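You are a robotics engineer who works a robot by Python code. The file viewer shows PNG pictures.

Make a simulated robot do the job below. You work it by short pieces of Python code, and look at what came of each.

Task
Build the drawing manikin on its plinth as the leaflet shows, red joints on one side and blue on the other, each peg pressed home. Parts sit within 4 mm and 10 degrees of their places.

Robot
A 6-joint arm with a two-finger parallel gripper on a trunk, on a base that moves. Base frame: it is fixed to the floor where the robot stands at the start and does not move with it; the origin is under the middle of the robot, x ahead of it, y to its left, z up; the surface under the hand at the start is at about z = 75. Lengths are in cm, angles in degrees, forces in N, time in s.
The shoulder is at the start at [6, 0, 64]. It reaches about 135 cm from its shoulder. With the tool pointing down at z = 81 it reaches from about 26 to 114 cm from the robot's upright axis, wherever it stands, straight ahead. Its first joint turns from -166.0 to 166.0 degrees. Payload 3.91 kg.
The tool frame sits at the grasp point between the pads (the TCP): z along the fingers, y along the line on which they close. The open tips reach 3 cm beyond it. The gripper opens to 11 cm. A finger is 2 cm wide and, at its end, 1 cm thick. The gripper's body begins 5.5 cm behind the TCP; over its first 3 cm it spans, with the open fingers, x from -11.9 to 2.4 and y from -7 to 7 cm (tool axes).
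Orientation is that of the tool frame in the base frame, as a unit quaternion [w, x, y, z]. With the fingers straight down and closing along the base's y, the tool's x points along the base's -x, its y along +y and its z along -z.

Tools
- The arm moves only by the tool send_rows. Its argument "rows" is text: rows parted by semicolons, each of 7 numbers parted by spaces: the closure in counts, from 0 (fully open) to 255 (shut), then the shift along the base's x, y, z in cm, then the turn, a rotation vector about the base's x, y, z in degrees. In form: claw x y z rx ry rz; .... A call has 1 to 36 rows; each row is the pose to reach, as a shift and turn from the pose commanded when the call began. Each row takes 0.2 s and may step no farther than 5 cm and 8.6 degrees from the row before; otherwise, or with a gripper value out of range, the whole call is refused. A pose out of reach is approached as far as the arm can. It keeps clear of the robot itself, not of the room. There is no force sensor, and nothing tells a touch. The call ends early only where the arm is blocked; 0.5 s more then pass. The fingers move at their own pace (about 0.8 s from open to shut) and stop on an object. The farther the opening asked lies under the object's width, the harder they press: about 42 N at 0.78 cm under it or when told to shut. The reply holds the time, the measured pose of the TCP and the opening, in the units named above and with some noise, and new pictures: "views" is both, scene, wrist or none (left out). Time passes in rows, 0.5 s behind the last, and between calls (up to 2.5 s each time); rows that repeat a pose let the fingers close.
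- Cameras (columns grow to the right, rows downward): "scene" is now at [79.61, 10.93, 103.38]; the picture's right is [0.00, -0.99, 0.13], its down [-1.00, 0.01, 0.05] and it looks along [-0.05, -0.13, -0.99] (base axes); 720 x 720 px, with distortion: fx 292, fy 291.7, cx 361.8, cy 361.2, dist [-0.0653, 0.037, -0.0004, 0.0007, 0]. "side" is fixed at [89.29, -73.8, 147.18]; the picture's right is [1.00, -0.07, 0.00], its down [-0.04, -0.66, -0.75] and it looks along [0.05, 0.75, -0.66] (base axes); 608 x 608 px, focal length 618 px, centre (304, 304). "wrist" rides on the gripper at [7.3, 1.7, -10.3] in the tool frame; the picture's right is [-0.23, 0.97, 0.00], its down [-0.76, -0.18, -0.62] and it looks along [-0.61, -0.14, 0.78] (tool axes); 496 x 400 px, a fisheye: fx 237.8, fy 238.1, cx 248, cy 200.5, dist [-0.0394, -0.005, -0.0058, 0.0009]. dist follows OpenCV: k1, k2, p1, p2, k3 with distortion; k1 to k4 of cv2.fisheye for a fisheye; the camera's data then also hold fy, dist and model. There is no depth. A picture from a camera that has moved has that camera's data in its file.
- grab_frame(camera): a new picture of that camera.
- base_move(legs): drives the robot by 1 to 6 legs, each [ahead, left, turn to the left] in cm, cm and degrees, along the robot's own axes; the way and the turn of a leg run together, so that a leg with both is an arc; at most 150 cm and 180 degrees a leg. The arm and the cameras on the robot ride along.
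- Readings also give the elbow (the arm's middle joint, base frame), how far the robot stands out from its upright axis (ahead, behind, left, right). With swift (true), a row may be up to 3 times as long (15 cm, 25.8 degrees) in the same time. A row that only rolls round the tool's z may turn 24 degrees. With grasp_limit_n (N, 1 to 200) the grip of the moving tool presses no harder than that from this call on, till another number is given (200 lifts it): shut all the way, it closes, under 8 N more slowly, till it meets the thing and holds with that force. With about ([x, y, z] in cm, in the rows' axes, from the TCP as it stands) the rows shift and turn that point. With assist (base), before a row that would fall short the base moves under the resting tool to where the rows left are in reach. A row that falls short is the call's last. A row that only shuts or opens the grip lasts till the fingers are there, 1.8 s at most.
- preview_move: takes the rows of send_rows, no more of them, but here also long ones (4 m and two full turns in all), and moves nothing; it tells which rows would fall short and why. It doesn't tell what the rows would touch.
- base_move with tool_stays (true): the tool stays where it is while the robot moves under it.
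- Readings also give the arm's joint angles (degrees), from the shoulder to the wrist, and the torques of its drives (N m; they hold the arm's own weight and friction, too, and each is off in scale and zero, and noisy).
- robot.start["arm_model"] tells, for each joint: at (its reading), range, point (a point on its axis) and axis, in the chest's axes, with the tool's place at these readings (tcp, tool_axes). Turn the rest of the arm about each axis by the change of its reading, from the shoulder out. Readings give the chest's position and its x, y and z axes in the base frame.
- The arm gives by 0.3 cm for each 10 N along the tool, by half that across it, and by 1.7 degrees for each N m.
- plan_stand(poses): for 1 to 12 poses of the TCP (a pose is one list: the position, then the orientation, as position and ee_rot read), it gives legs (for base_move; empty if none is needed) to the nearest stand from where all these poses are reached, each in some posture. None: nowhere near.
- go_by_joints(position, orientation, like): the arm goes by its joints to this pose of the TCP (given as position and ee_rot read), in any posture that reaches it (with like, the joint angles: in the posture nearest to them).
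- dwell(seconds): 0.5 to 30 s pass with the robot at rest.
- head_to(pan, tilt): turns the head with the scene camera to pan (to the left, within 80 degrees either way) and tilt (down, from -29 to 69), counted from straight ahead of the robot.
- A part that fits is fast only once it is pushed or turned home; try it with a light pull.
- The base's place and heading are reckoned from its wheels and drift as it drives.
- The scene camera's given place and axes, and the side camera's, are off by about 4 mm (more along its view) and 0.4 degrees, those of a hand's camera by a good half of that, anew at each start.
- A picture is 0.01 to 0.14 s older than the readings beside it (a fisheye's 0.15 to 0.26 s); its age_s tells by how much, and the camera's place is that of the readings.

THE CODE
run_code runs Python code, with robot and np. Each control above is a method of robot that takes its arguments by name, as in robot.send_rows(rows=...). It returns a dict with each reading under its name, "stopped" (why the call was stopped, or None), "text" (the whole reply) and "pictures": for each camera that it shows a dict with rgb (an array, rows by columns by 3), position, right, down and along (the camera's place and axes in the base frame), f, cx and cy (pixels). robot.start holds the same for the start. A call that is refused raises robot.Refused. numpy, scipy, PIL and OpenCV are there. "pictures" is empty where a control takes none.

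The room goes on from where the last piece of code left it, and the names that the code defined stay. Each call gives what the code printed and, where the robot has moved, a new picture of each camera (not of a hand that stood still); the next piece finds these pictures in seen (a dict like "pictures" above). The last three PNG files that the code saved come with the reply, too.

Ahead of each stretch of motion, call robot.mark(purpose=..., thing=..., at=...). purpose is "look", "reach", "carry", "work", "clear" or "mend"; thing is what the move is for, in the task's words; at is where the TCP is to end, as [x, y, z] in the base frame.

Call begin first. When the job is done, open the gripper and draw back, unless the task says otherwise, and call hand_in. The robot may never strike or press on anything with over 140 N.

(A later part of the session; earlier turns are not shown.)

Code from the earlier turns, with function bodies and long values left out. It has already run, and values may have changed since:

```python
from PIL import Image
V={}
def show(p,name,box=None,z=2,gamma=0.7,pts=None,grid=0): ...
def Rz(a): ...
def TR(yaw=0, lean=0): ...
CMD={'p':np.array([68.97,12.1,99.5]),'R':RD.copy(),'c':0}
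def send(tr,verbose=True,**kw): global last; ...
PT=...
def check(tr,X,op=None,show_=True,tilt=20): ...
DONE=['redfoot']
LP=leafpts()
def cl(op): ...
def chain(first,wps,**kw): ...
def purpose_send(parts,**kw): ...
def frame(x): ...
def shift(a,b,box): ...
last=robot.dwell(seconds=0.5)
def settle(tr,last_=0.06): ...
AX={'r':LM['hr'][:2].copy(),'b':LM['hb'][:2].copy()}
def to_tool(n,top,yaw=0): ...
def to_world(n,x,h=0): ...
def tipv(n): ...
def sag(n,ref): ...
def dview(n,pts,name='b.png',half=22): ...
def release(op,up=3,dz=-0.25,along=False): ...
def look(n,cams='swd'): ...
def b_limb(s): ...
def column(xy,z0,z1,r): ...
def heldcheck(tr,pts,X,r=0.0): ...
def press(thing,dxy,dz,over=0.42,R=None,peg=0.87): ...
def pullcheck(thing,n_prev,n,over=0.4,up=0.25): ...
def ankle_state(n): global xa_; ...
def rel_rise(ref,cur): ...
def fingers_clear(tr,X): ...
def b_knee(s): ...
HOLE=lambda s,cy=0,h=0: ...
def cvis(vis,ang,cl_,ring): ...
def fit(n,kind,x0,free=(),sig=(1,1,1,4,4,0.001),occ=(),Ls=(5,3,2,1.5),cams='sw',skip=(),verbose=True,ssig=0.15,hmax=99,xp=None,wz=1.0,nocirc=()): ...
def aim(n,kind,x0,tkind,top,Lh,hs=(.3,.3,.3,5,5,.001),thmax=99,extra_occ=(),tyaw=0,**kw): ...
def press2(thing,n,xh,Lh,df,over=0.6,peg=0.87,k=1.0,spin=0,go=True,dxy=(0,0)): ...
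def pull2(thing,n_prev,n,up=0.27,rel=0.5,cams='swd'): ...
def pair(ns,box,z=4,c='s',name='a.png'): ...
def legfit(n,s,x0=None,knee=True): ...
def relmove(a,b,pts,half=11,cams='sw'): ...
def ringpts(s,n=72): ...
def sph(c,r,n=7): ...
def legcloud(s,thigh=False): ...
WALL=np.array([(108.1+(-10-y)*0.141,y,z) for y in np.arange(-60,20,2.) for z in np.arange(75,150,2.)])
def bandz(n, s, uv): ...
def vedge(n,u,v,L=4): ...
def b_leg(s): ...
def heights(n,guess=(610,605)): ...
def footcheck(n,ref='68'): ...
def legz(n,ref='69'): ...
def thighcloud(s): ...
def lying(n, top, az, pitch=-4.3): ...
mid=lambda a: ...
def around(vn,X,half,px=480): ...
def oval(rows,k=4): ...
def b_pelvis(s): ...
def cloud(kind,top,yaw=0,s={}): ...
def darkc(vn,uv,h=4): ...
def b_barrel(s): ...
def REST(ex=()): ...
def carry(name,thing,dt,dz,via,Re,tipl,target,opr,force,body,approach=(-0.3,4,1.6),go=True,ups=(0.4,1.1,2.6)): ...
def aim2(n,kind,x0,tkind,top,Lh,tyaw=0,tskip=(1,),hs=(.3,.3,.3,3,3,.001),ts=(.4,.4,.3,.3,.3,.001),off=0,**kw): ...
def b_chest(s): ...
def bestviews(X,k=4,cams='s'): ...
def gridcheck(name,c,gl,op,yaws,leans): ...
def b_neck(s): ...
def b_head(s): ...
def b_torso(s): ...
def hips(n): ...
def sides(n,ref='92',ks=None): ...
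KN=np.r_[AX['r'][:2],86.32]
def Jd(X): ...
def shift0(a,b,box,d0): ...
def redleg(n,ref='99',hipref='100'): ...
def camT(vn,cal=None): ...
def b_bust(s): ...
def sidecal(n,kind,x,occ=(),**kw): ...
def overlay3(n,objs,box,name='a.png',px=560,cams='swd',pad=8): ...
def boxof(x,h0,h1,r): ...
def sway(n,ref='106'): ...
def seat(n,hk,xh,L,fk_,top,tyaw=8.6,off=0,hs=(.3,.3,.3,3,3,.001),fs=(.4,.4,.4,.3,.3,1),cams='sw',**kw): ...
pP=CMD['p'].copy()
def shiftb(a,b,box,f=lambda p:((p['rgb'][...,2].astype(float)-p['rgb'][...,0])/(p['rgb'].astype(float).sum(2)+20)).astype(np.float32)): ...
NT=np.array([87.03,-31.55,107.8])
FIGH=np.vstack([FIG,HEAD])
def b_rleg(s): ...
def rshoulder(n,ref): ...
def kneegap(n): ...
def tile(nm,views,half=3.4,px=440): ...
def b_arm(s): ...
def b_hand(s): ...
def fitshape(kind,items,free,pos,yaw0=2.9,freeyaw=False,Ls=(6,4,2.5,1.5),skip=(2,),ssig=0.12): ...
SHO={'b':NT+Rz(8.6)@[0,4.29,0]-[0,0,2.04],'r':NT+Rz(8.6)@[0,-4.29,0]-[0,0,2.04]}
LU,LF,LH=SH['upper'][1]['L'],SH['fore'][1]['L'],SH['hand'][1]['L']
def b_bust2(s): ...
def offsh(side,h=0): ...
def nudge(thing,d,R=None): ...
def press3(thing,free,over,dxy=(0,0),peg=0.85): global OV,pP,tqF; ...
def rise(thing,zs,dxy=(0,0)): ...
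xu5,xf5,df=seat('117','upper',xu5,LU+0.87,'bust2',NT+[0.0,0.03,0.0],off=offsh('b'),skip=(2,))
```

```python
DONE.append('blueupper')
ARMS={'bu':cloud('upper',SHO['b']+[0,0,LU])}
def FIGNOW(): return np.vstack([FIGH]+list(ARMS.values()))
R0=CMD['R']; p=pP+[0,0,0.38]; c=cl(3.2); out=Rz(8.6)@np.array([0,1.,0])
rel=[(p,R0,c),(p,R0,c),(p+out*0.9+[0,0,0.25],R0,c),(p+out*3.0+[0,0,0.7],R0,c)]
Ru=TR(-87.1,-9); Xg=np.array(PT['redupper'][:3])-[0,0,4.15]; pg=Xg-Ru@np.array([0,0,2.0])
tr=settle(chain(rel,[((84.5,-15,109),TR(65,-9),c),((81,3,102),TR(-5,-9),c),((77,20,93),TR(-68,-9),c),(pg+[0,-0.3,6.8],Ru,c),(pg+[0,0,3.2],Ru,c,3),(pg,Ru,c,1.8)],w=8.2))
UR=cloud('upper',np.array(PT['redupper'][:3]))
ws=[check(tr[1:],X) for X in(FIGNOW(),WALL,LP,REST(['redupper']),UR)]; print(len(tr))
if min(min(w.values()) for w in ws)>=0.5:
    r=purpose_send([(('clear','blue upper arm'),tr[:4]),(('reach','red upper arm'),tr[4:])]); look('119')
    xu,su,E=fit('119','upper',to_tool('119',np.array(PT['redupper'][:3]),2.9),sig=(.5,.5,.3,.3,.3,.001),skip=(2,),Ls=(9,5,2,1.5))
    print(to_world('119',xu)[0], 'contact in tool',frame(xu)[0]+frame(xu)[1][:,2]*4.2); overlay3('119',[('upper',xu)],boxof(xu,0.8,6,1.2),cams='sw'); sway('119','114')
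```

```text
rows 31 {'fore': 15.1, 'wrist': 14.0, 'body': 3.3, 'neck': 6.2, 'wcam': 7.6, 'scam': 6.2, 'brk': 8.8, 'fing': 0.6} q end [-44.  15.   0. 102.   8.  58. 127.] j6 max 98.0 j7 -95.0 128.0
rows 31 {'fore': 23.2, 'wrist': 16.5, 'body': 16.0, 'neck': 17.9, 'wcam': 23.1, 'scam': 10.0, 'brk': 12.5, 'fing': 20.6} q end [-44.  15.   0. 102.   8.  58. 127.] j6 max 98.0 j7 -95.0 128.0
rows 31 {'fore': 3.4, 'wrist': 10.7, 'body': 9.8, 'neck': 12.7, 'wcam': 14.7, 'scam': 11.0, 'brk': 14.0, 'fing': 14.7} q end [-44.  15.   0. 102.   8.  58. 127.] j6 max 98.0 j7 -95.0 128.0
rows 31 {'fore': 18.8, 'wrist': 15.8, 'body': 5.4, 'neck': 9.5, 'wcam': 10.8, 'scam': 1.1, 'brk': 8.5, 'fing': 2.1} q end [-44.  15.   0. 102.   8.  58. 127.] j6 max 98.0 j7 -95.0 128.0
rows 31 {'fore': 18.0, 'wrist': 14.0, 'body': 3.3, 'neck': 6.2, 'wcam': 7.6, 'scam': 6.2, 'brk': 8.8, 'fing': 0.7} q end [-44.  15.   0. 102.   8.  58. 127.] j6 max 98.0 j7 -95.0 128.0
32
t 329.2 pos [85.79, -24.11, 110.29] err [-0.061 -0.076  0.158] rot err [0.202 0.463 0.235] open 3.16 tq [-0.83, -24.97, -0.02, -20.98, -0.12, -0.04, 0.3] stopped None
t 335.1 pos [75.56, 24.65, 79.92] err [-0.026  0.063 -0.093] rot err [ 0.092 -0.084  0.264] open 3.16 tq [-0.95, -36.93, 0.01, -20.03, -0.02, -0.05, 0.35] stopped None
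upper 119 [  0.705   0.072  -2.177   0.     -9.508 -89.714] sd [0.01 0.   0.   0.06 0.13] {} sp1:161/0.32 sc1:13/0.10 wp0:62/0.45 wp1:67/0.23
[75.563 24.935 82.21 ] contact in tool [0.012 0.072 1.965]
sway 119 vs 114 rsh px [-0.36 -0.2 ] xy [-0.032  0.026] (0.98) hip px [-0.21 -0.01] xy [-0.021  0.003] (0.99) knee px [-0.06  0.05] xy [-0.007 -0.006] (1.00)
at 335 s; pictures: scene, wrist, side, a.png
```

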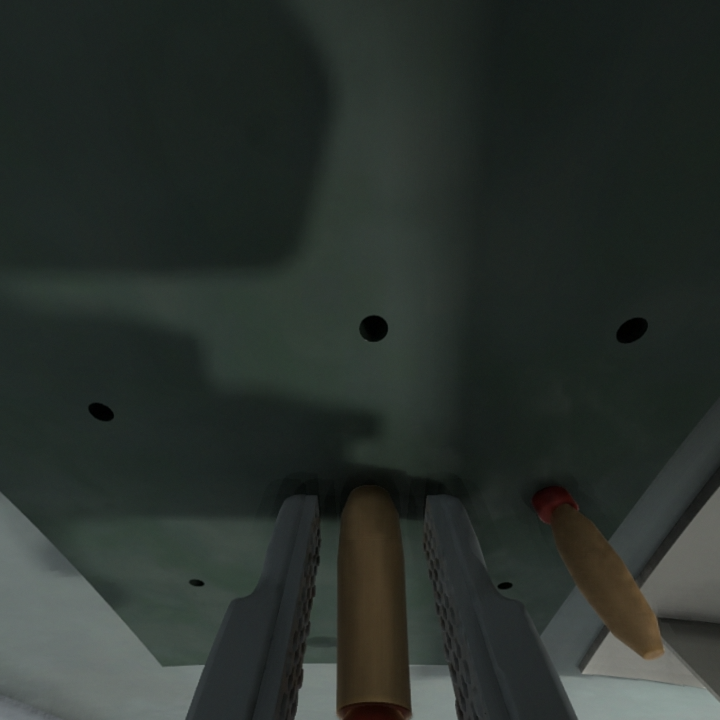

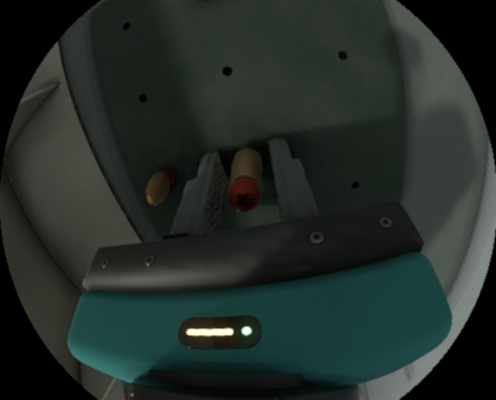

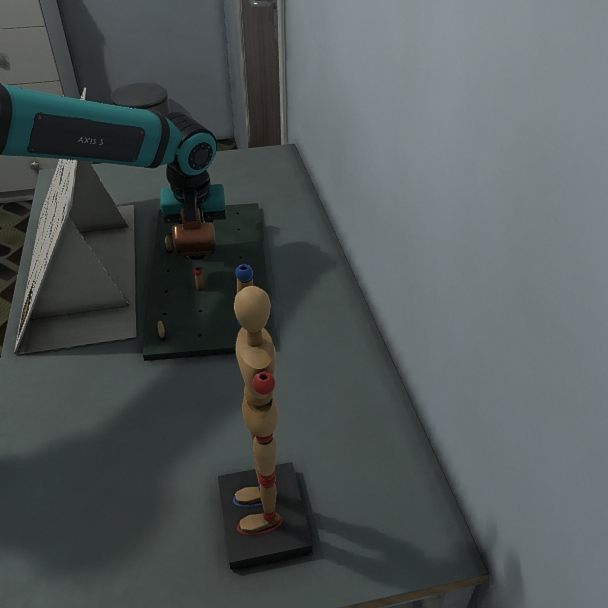

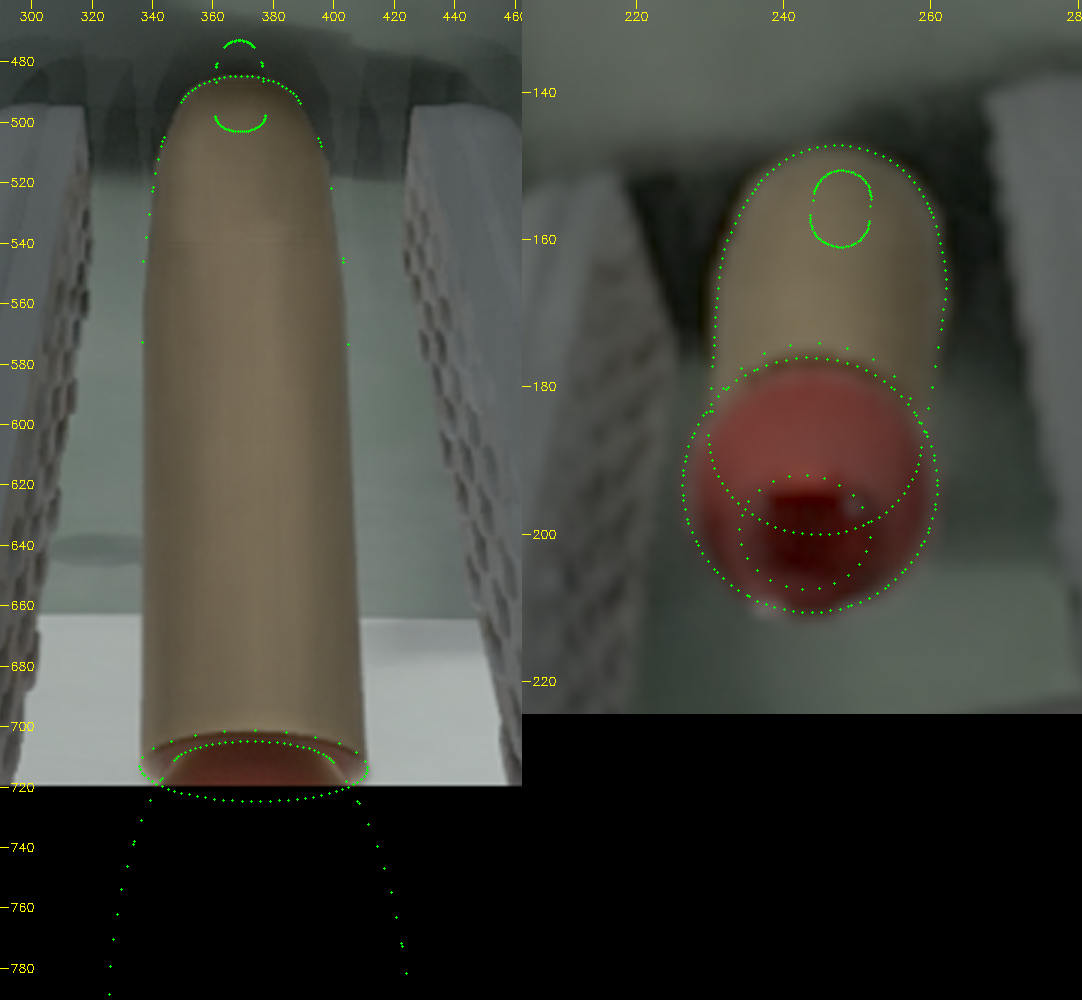

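```python
tt,RR=frame(xu); dt=np.array([0.0,0.05,0.0]); tipl=tt+RR[:,2]*(LU+0.87)-dt; tipl[1]=0
Re=TR(-81.4,-9.4); tgt=np.array([87.68,-35.72,105.76+0.8])
tr=carry('redupper','red upper arm',dt,0,[(np.array([0.0,0.0,4.6]),None),(np.array([77,16,95.]),None),(np.array([80.5,-6,110.]),TR(-84,-9.4)),(np.array([82.5,-24,116.5]),Re),(np.array([84,-33.5,116.]),Re)],Re,tipl,tgt,(1.55,1.95),20,FIGNOW(),approach=(-1.0,0.4,2.6))
look('120')
x0_=xu.copy(); x0_[:3]-=dt; x0_[1]=0.02
xu5,xf5,df=seat('120','upper',x0_,LU+0.87,'bust2',NT+[0.05,0.03,0],off=offsh('r'))
overlay3('120',[('bust2',xf5),('upper',xu5)],boxof(xu5,2,9,1.6),cams='sw',px=700)
```

```text
rows 32 {'fore': 16.1, 'wrist': 15.8, 'body': 5.3, 'neck': 8.6, 'wcam': 9.1, 'scam': 4.9, 'brk': 11.3, 'fing': 0.6} q end [11.  5.  0. 81.  9. 97. 72.] j6 max 102.0 j7 72.0 128.0
rows 32 {'fore': 25.4, 'wrist': 18.7, 'body': 16.8, 'neck': 20.2, 'wcam': 20.4, 'scam': 20.5, 'brk': 22.2, 'fing': 21.6} q end [11.  5.  0. 81.  9. 97. 72.] j6 max 102.0 j7 72.0 128.0
rows 32 {'fore': 3.4, 'wrist': 10.7, 'body': 9.5, 'neck': 12.7, 'wcam': 16.6, 'scam': 11.1, 'brk': 14.1, 'fing': 14.5} q end [11.  5.  0. 81.  9. 97. 72.] j6 max 102.0 j7 72.0 128.0
rows 32 {'fore': 18.8, 'wrist': 15.8, 'body': 5.4, 'neck': 9.5, 'wcam': 10.8, 'scam': 1.1, 'brk': 8.5, 'fing': 2.9} q end [11.  5.  0. 81.  9. 97. 72.] j6 max 102.0 j7 72.0 128.0
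held [np.float64(0.6), np.float64(4.8)] target [ 87.729 -36.044 110.994]
t 337.5 pos [75.48, 24.69, 80.06] err [-0.156  0.101  0.047] rot err [-0.231 -0.092  0.265] open 1.64 tq [-0.41, -37.29, -0.19, -19.41, 0.06, 0.07, 0.33] stopped None
t 344.0 pos [87.73, -36.01, 111.07] err [0.001 0.034 0.076] rot err [ 0.045 -0.074  0.266] open 1.64 tq [-1.19, -28.75, -0.05, -20.32, 0.1, -0.07, 0.37] stopped None
upper 120 [  0.659   0.026  -2.233   0.175  -9.682 -89.714] sd [0.01 0.   0.   0.09 0.12] {} sp1:84/0.44 sp2:37/0.63 sc1:14/0.17 wp0:48/0.32 wp1:39/0.22
bust2 120 [  4.059   0.016   4.055   0.022  -9.924 -90.974] sd [0.01 0.   0.01 0.07 0.12] {} sp0:29/0.32 sp1:24/0.10 sc0:8/0.18 sc1:27/0.37 wp0:40/0.33 wp1:26/0.34 wp2:51/0.66 wp4:34/0.08 wc0:3/0.24 wc1:13/0.64
diff [-0.068 -0.117  0.952] hole [ 87.778 -35.668 105.731] axis [ 0.    -0.006 -1.   ] fig axis [ 0.003 -0.01  -1.   ]
at 344 s; pictures: scene, wrist, side, a.png
```

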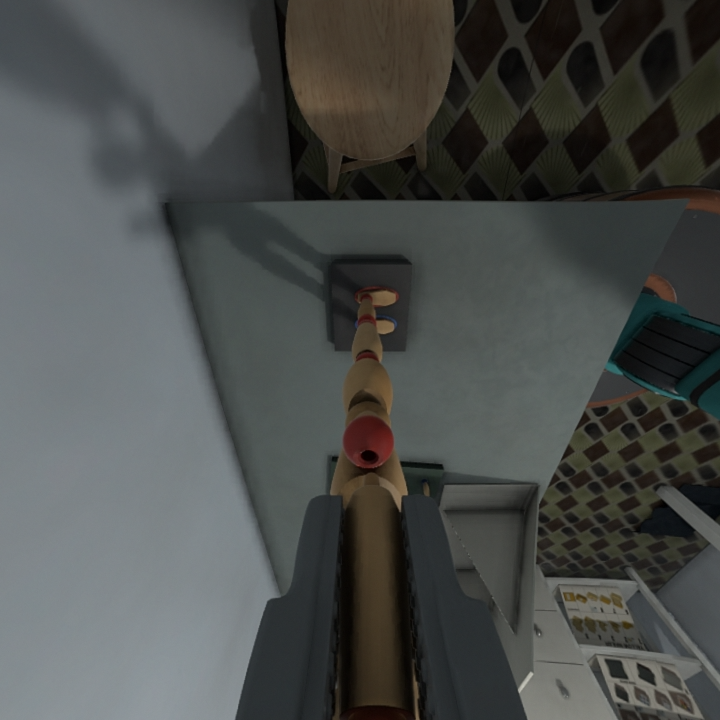

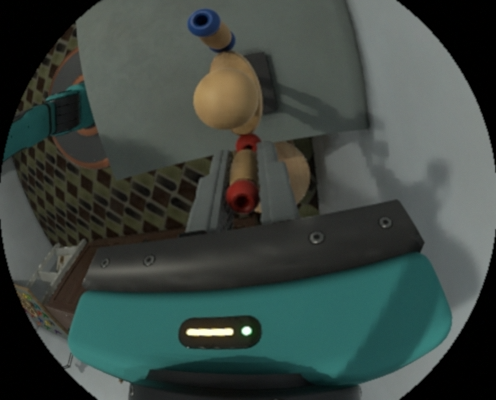

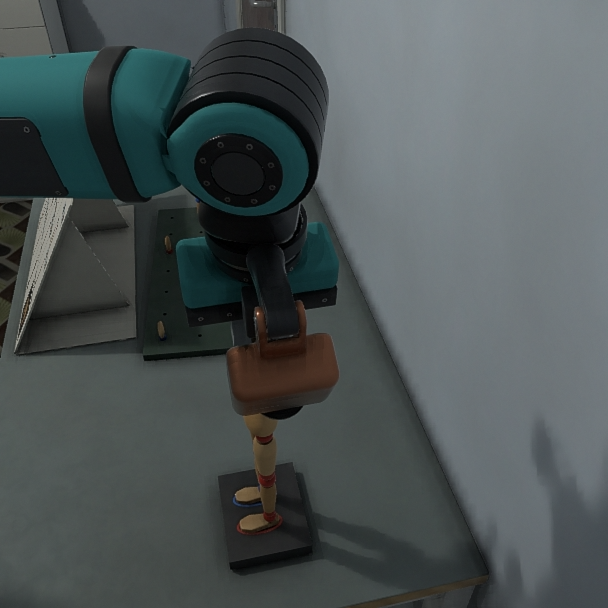

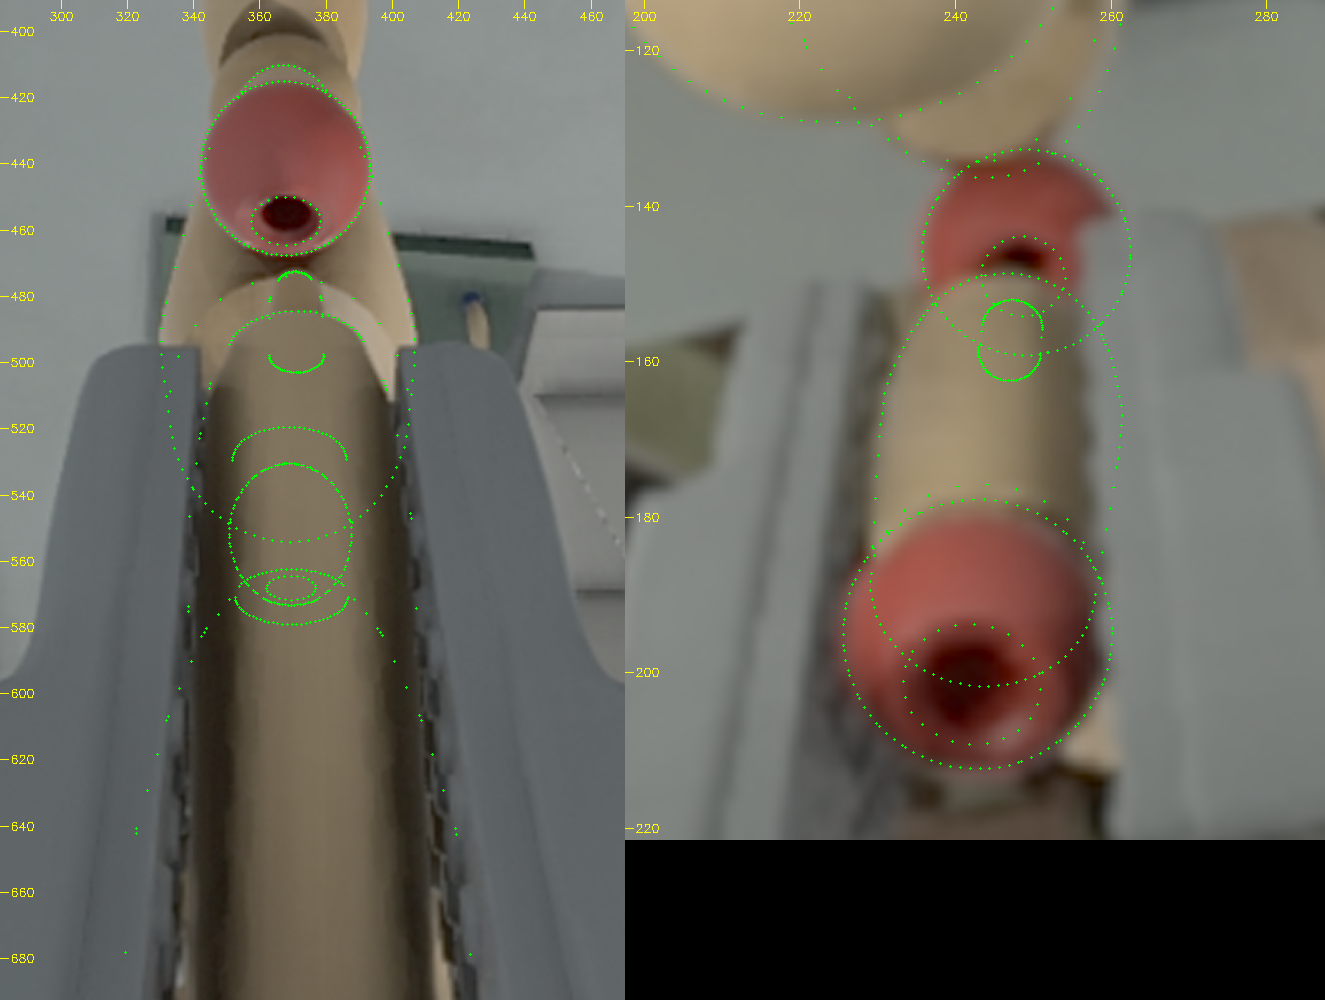

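```python
r=nudge('red upper arm',[0.08,0.09,-0.70]); look('121')
xu5,xf5,df=seat('121','upper',xu5,LU+0.87,'bust2',NT+[0.05,0.03,0],off=offsh('r'))
def legsway(n,ref):
    o=[]
    for k,b_,X in(('hip',(252,430,275,445),np.r_[AX['r'][:2],94.2]),('knee',(255,469,279,488),KN),('ankle',(260,508,278,523),np.r_[AX['r'][:2],78.6])):
        try: s,cc=shift0(V['d'+ref],V['d'+n],b_,(0,0)); o.append('%s px %s xy %s (%.2f)'%(k,s.round(2),np.linalg.solve(Jd(X)[:,:2],s).round(3),cc))
        except Exception: o.append(k+' fail')
    print('legs',n,'vs',ref,*o)
legsway('121','120')
overlay3('121',[('bust2',xf5),('upper',xu5)],boxof(xu5,4,9,1.3),cams='sw',px=700)
```

```text
t 344.8 pos [87.69, -35.8, 110.34] err [-0.119  0.154  0.046] rot err [ 0.206 -0.062  0.265] open 1.64 tq [-1.04, -29.07, -0.02, -20.6, 0.13, -0.07, 0.37] stopped None
upper 121 [  0.651   0.036  -2.235   0.137  -9.732 -89.714] sd [0.01 0.   0.   0.07 0.12] {} sp1:91/0.39 sp2:28/0.61 sc1:14/0.21 wp0:49/0.21 wp1:39/0.22
bust2 121 [  3.968  -0.069   3.343   0.533  -9.97  -90.758] sd [0.01 0.   0.01 0.06 0.09] {} sp0:35/0.25 sp1:18/0.14 sc0:3/0.07 sc1:25/0.18 wp0:39/0.24 wp1:17/0.22 wp2:52/0.43 wp4:35/0.06 wc0:3/0.24
diff [0.033 0.093 0.262] hole [ 87.799 -35.688 105.728] axis [ 0.001 -0.006 -1.   ] fig axis [-0.005 -0.011 -1.   ]
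legs 121 vs 120 hip px [0.02 0.01] xy [ 0.002 -0.001] (1.00) knee px [0.01 0.  ] xy [ 0.001 -0.   ] (1.00) ankle px [ 0.01 -0.01] xy [0.001 0.001] (1.00)
at 345 s; pictures: scene, wrist, side, a.png
```

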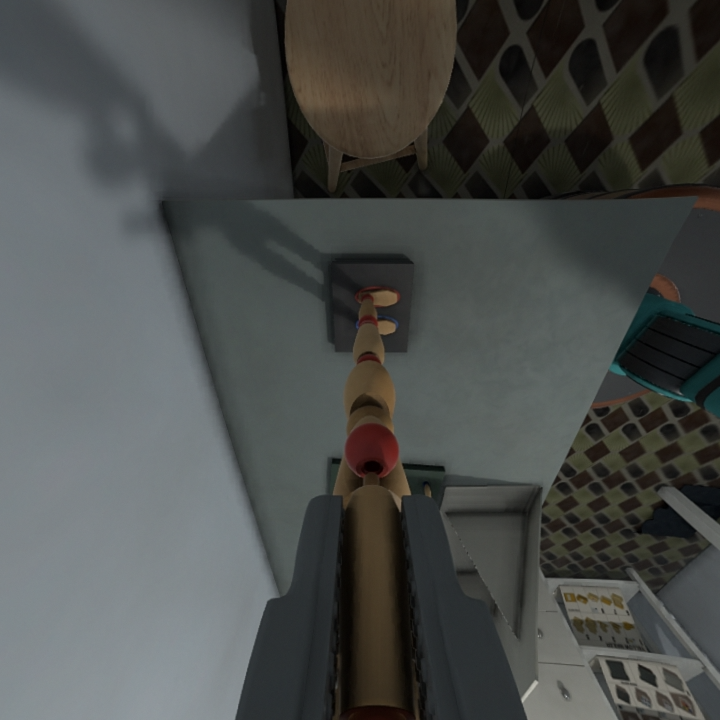

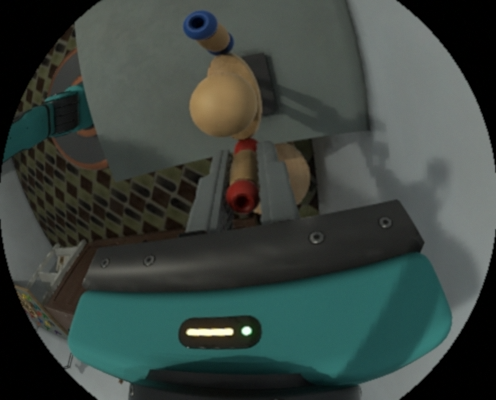

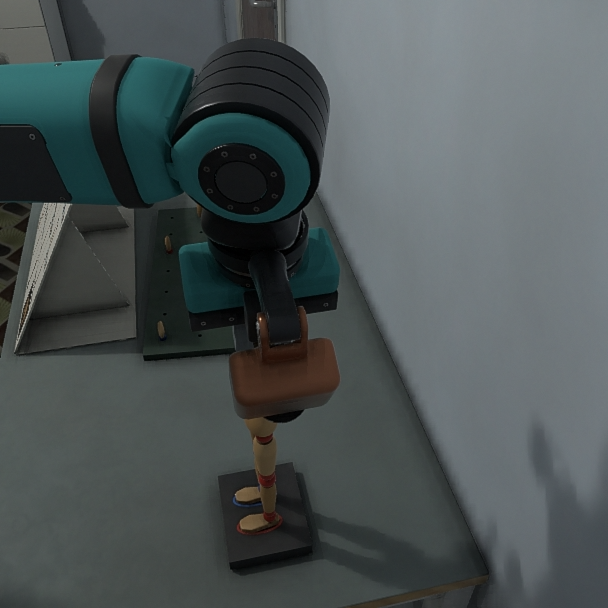

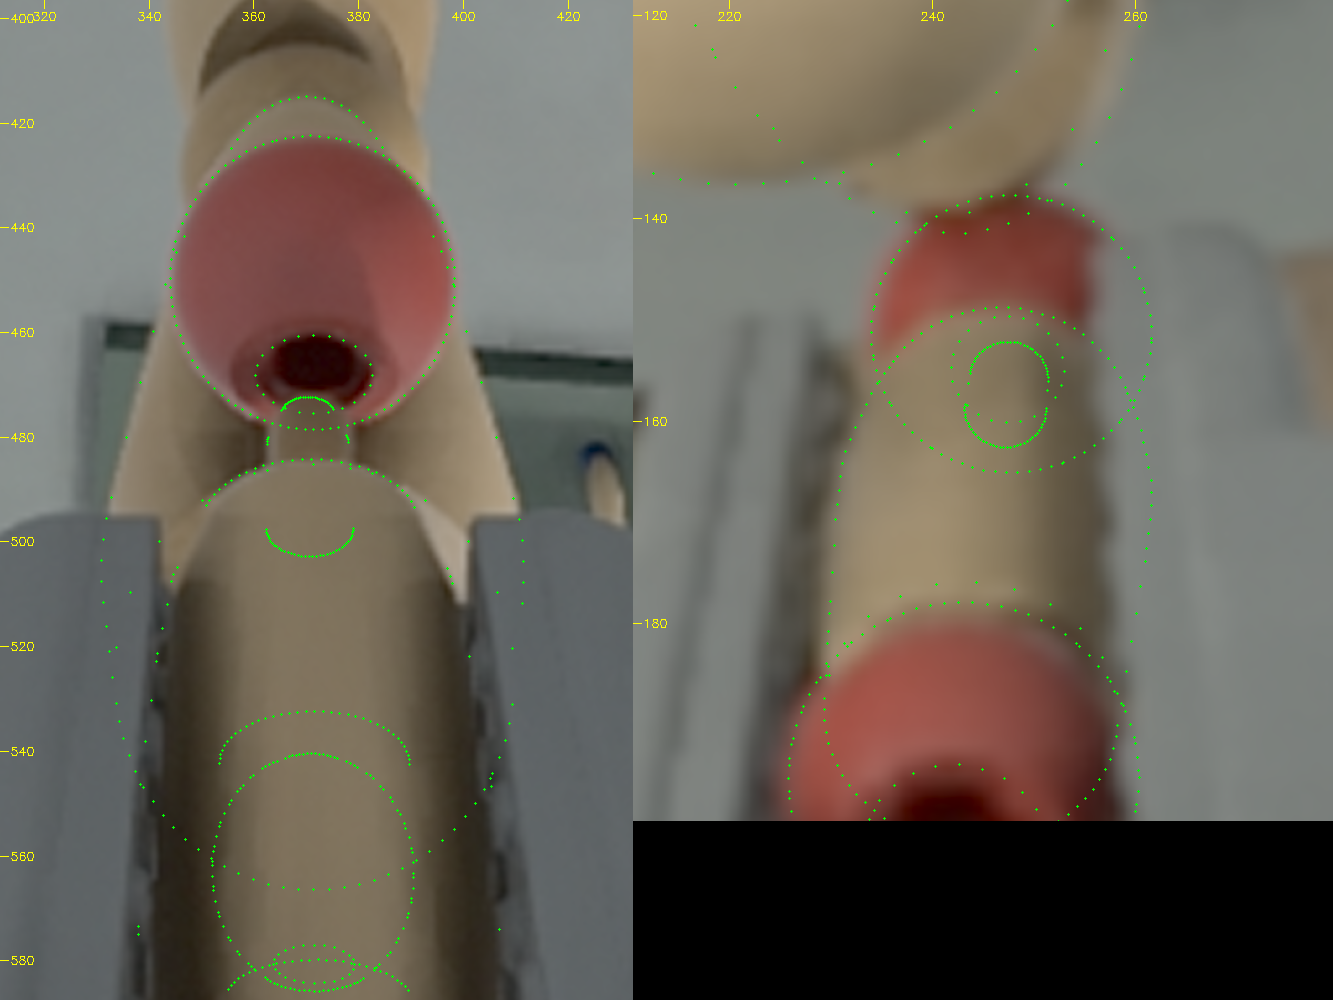

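```python
r=press3('red upper arm',0.26,0.38,(0.03,-0.035)); look('122')
xu5,xf5,df=seat('122','upper',xu5,LU+0.87,'bust2',NT+[0.05,0.03,0.0],off=offsh('r'),skip=(2,)); legsway('122','121')
print('plinth',shift(V['s121'],V['s122'],(322,255,356,355)))
overlay3('122',[('bust2',xf5),('upper',xu5)],boxof(xu5,4,9,1.3),cams='sw',px=700)
```

```text
t 345.9 pos [87.73, -36.0, 109.34] err [-0.109 -0.011  0.536] rot err [-0.185 -0.328  0.161] open 1.64 tq [-1.11, -23.41, -0.11, -16.79, 0.14, -0.18, 0.35] stopped None
dtq [-0.07  5.66 -0.09  3.81  0.01 -0.11 -0.02] F by j2 9.1 j4 7.6
upper 122 [  0.653   0.037  -2.24    0.302  -9.592 -89.714] sd [0.01 0.   0.   0.09 0.12] {} sp1:85/0.30 sc1:14/0.33 wp0:50/0.29 wp1:40/0.20
bust2 122 [  4.233  -0.063   2.186   0.186  -9.075 -91.041] sd [0.   0.01 0.02 0.08 0.12] {} sp0:35/0.21 wp0:38/0.29 wp1:13/0.14 wp2:47/0.35 wp4:38/0.09 wc0:5/0.48
diff [-0.004 -0.002 -0.851] hole [ 87.72  -35.798 105.743] axis [-0.    -0.005 -1.   ] fig axis [ 0.     0.005 -1.   ]
legs 122 vs 121 hip px [-0.18 -0.05] xy [-0.019  0.008] (0.99) knee px [-0.12 -0.21] xy [-0.013  0.028] (0.99) ankle px [-0.02 -0.04] xy [-0.002  0.005] (1.00)
plinth (array([-0.64,  4.39], dtype=float32), 0.959)
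at 346 s; pictures: scene, wrist, side, a.png
```

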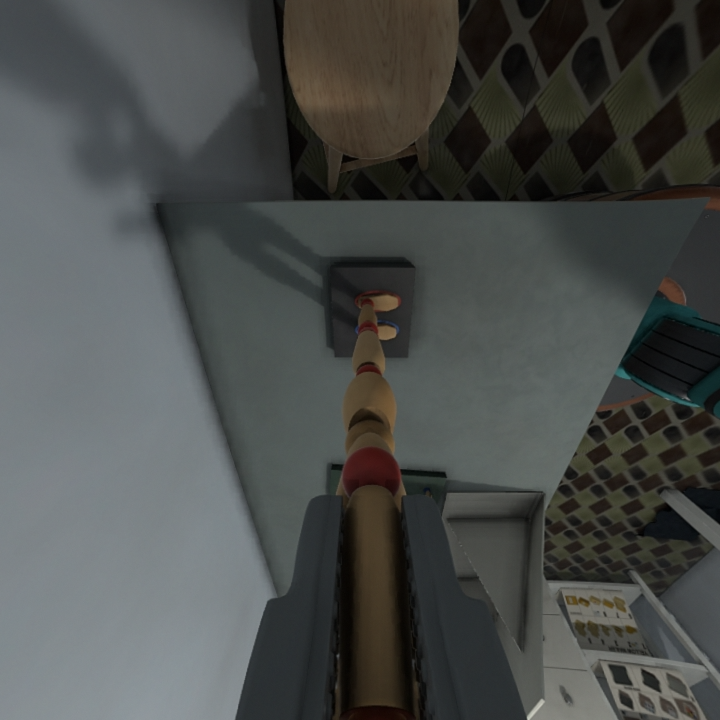

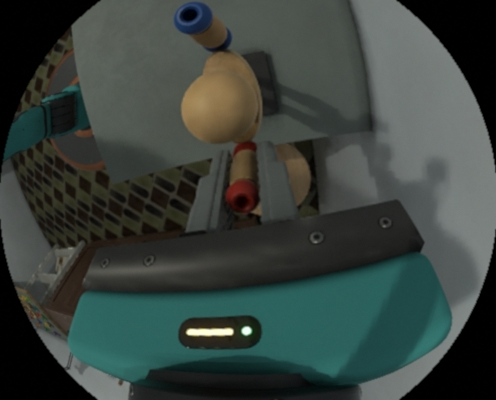

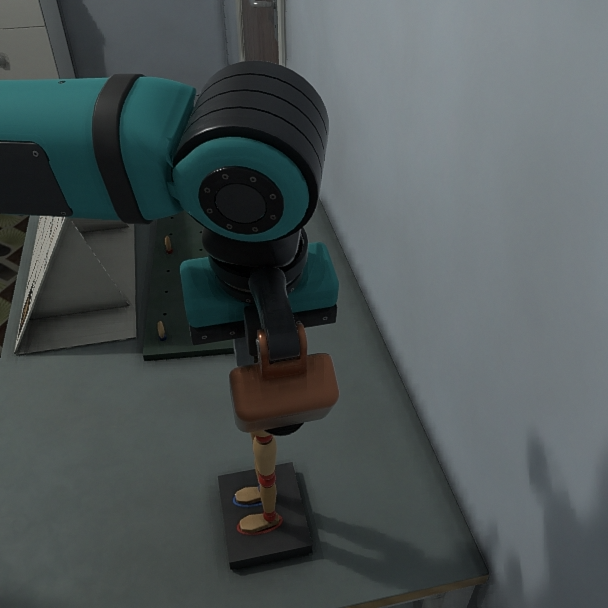

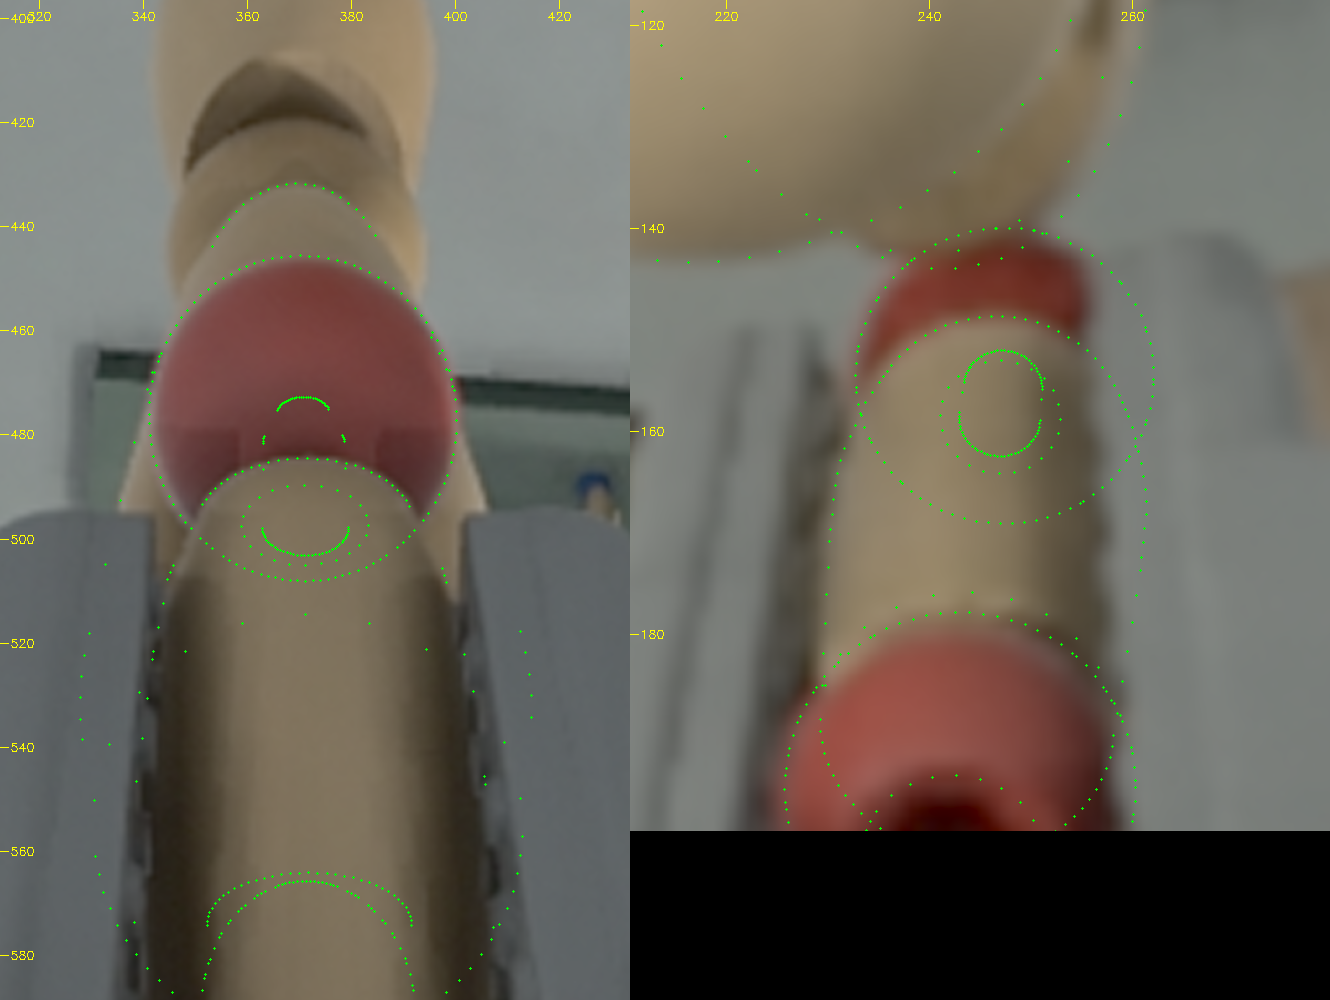

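```python
def shiftr(a,b,box): return shiftb(a,b,box,f=lambda p:((p['rgb'][...,0].astype(float)-p['rgb'][...,1])/(p['rgb'].astype(float).sum(2)+20)).astype(np.float32))
r=rise('red upper arm',(0.32,0.45,0.48)); look('123')
xu8,xf8,df8=seat('123','upper',xu5,LU+0.87,'bust2',NT+[0.05,0.03,0.0],off=offsh('r'),skip=(2,)); legsway('123','121')
print('shoulder ball in scene',shiftr(V['s122'],V['s123'],(336,436,405,476)),'plinth',shift(V['s122'],V['s123'],(322,255,356,360)))
pair(['122','123'],(330,425,412,520),8)
```

```text
t 346.8 pos [87.91, -35.97, 109.3] err [0.071 0.019 0.016] rot err [-0.111 -0.241  0.167] open 1.64 tq [-0.81, -27.85, -0.01, -20.06, 0.3, -0.12, 0.33] stopped None
dtq [ 0.23  1.22  0.01  0.54  0.17 -0.05 -0.04] F by j2 2.0 j4 1.1
upper 123 [  0.654   0.035  -2.242   0.295  -9.609 -89.714] sd [0.01 0.   0.   0.09 0.12] {} sp1:79/0.33 sc1:13/0.25 wp0:49/0.30 wp1:40/0.23
bust2 123 [  4.233  -0.063   2.199   0.143  -9.134 -91.013] sd [0.   0.01 0.02 0.08 0.11] {} sp0:34/0.15 wp0:38/0.25 wp1:13/0.18 wp2:47/0.40 wp4:38/0.10 wc0:5/0.53
diff [-0.006 -0.005 -0.84 ] hole [ 87.856 -35.814 105.712] axis [-0.002 -0.007 -1.   ] fig axis [-0.001  0.001 -1.   ]
legs 123 vs 121 hip px [ 0.46 -0.1 ] xy [0.048 0.01 ] (0.99) knee px [ 0.07 -0.16] xy [0.009 0.02 ] (0.99) ankle px [-0.   -0.07] xy [-0.    0.01] (1.00)
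shoulder ball in scene (array([0.  , 0.05]), 1.0) plinth (array([-0.09,  0.36], dtype=float32), 0.979)
at 347 s; pictures: scene, wrist, side, a.png
```

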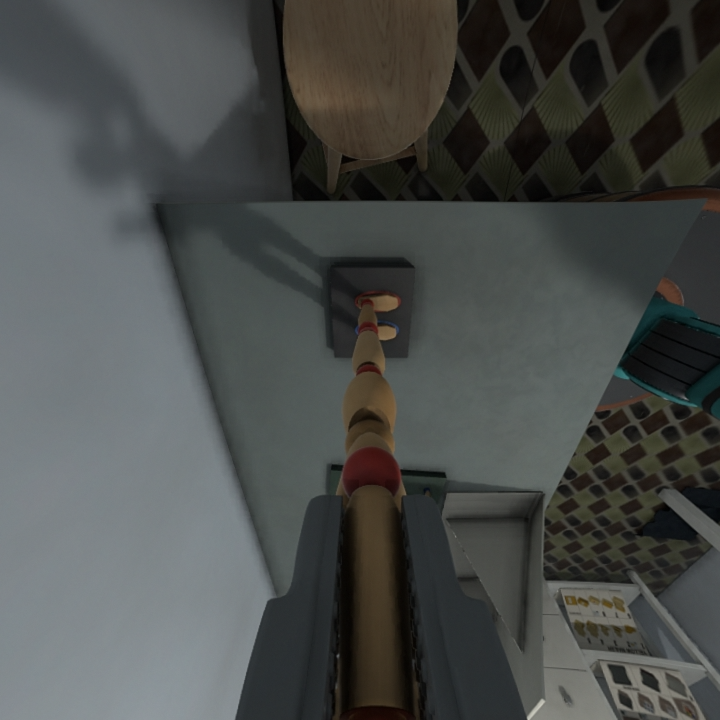

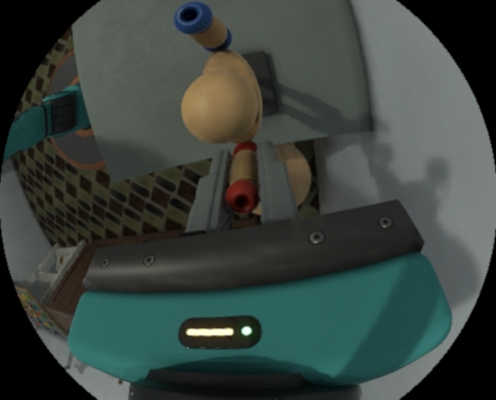

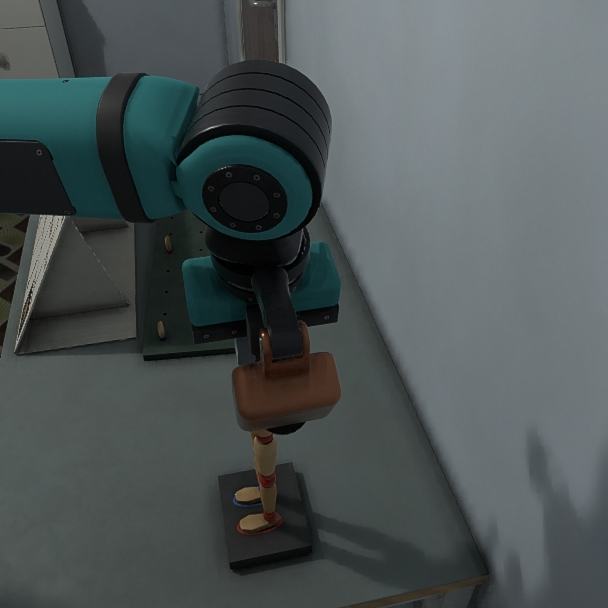

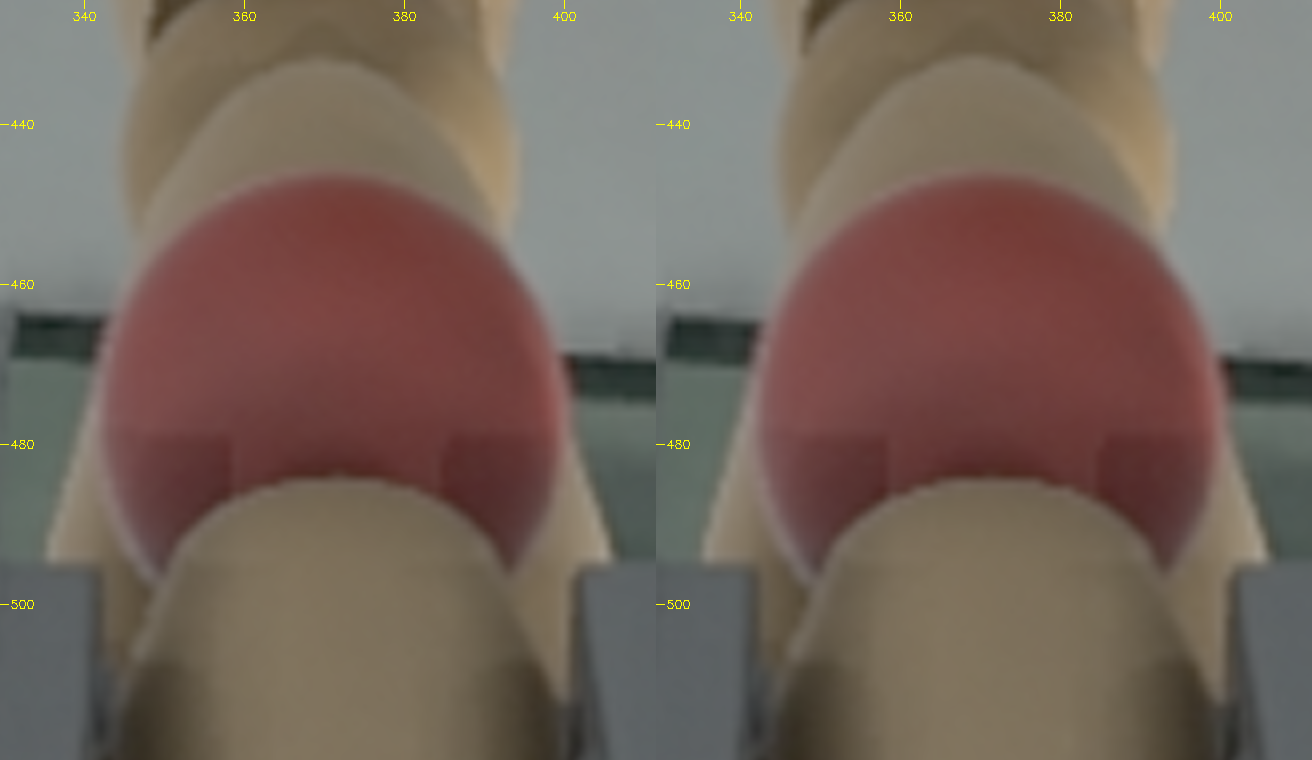

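```python
tq1=np.array(last['joint torques']); r=rise('red upper arm',(0.60,)); look('124'); print('step',(np.array(r['joint torques'])-tq1).round(2))
xu8,xf8,df8=seat('124','upper',xu5,LU+0.87,'bust2',NT+[0.05,0.03,0.0],off=offsh('r'),skip=(2,)); legsway('124','121')
print('shoulder ball in scene',shiftr(V['s122'],V['s124'],(336,436,405,476)),'plinth',shift(V['s123'],V['s124'],(322,255,356,360)))
Image.fromarray(np.hstack([show(V['d'+n],None,(240,428,290,535),8,0.55,grid=10) for n in ['121','124']])).save('a.png')
```

```text
t 347.3 pos [87.9, -35.95, 109.31] err [ 0.061  0.039 -0.094] rot err [-0.197 -0.167  0.174] open 1.64 tq [-1.61, -30.49, -0.03, -22.54, 0.32, 0.01, 0.39] stopped None
dtq [-0.57 -1.42 -0.01 -1.94  0.19  0.08  0.02] F by j2 -2.3 j4 -3.9
step [-0.8  -2.64 -0.02 -2.48  0.02  0.13  0.06]
upper 124 [  0.654   0.034  -2.241   0.281  -9.617 -89.714] sd [0.01 0.   0.   0.09 0.12] {} sp1:80/0.36 sc1:13/0.29 wp0:50/0.32 wp1:40/0.19
bust2 124 [  4.234  -0.052   2.21    0.124  -9.112 -90.826] sd [0.   0.01 0.02 0.08 0.11] {} sp0:35/0.18 wp0:38/0.25 wp1:13/0.15 wp2:47/0.36 wp4:38/0.10 wc0:4/0.31
diff [-0.003 -0.009 -0.829] hole [ 87.847 -35.8   105.715] axis [-0.002 -0.009 -1.   ] fig axis [-0.001  0.    -1.   ]
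legs 124 vs 121 hip px [ 0.42 -0.17] xy [0.044 0.018] (0.99) knee px [ 0.09 -0.17] xy [0.011 0.021] (0.99) ankle px [ 0.03 -0.08] xy [0.004 0.011] (1.00)
shoulder ball in scene (array([-0.06,  0.02]), 0.999) plinth (array([-0.04,  0.22], dtype=float32), 0.993)
at 347 s; pictures: scene, wrist, side, a.png
```

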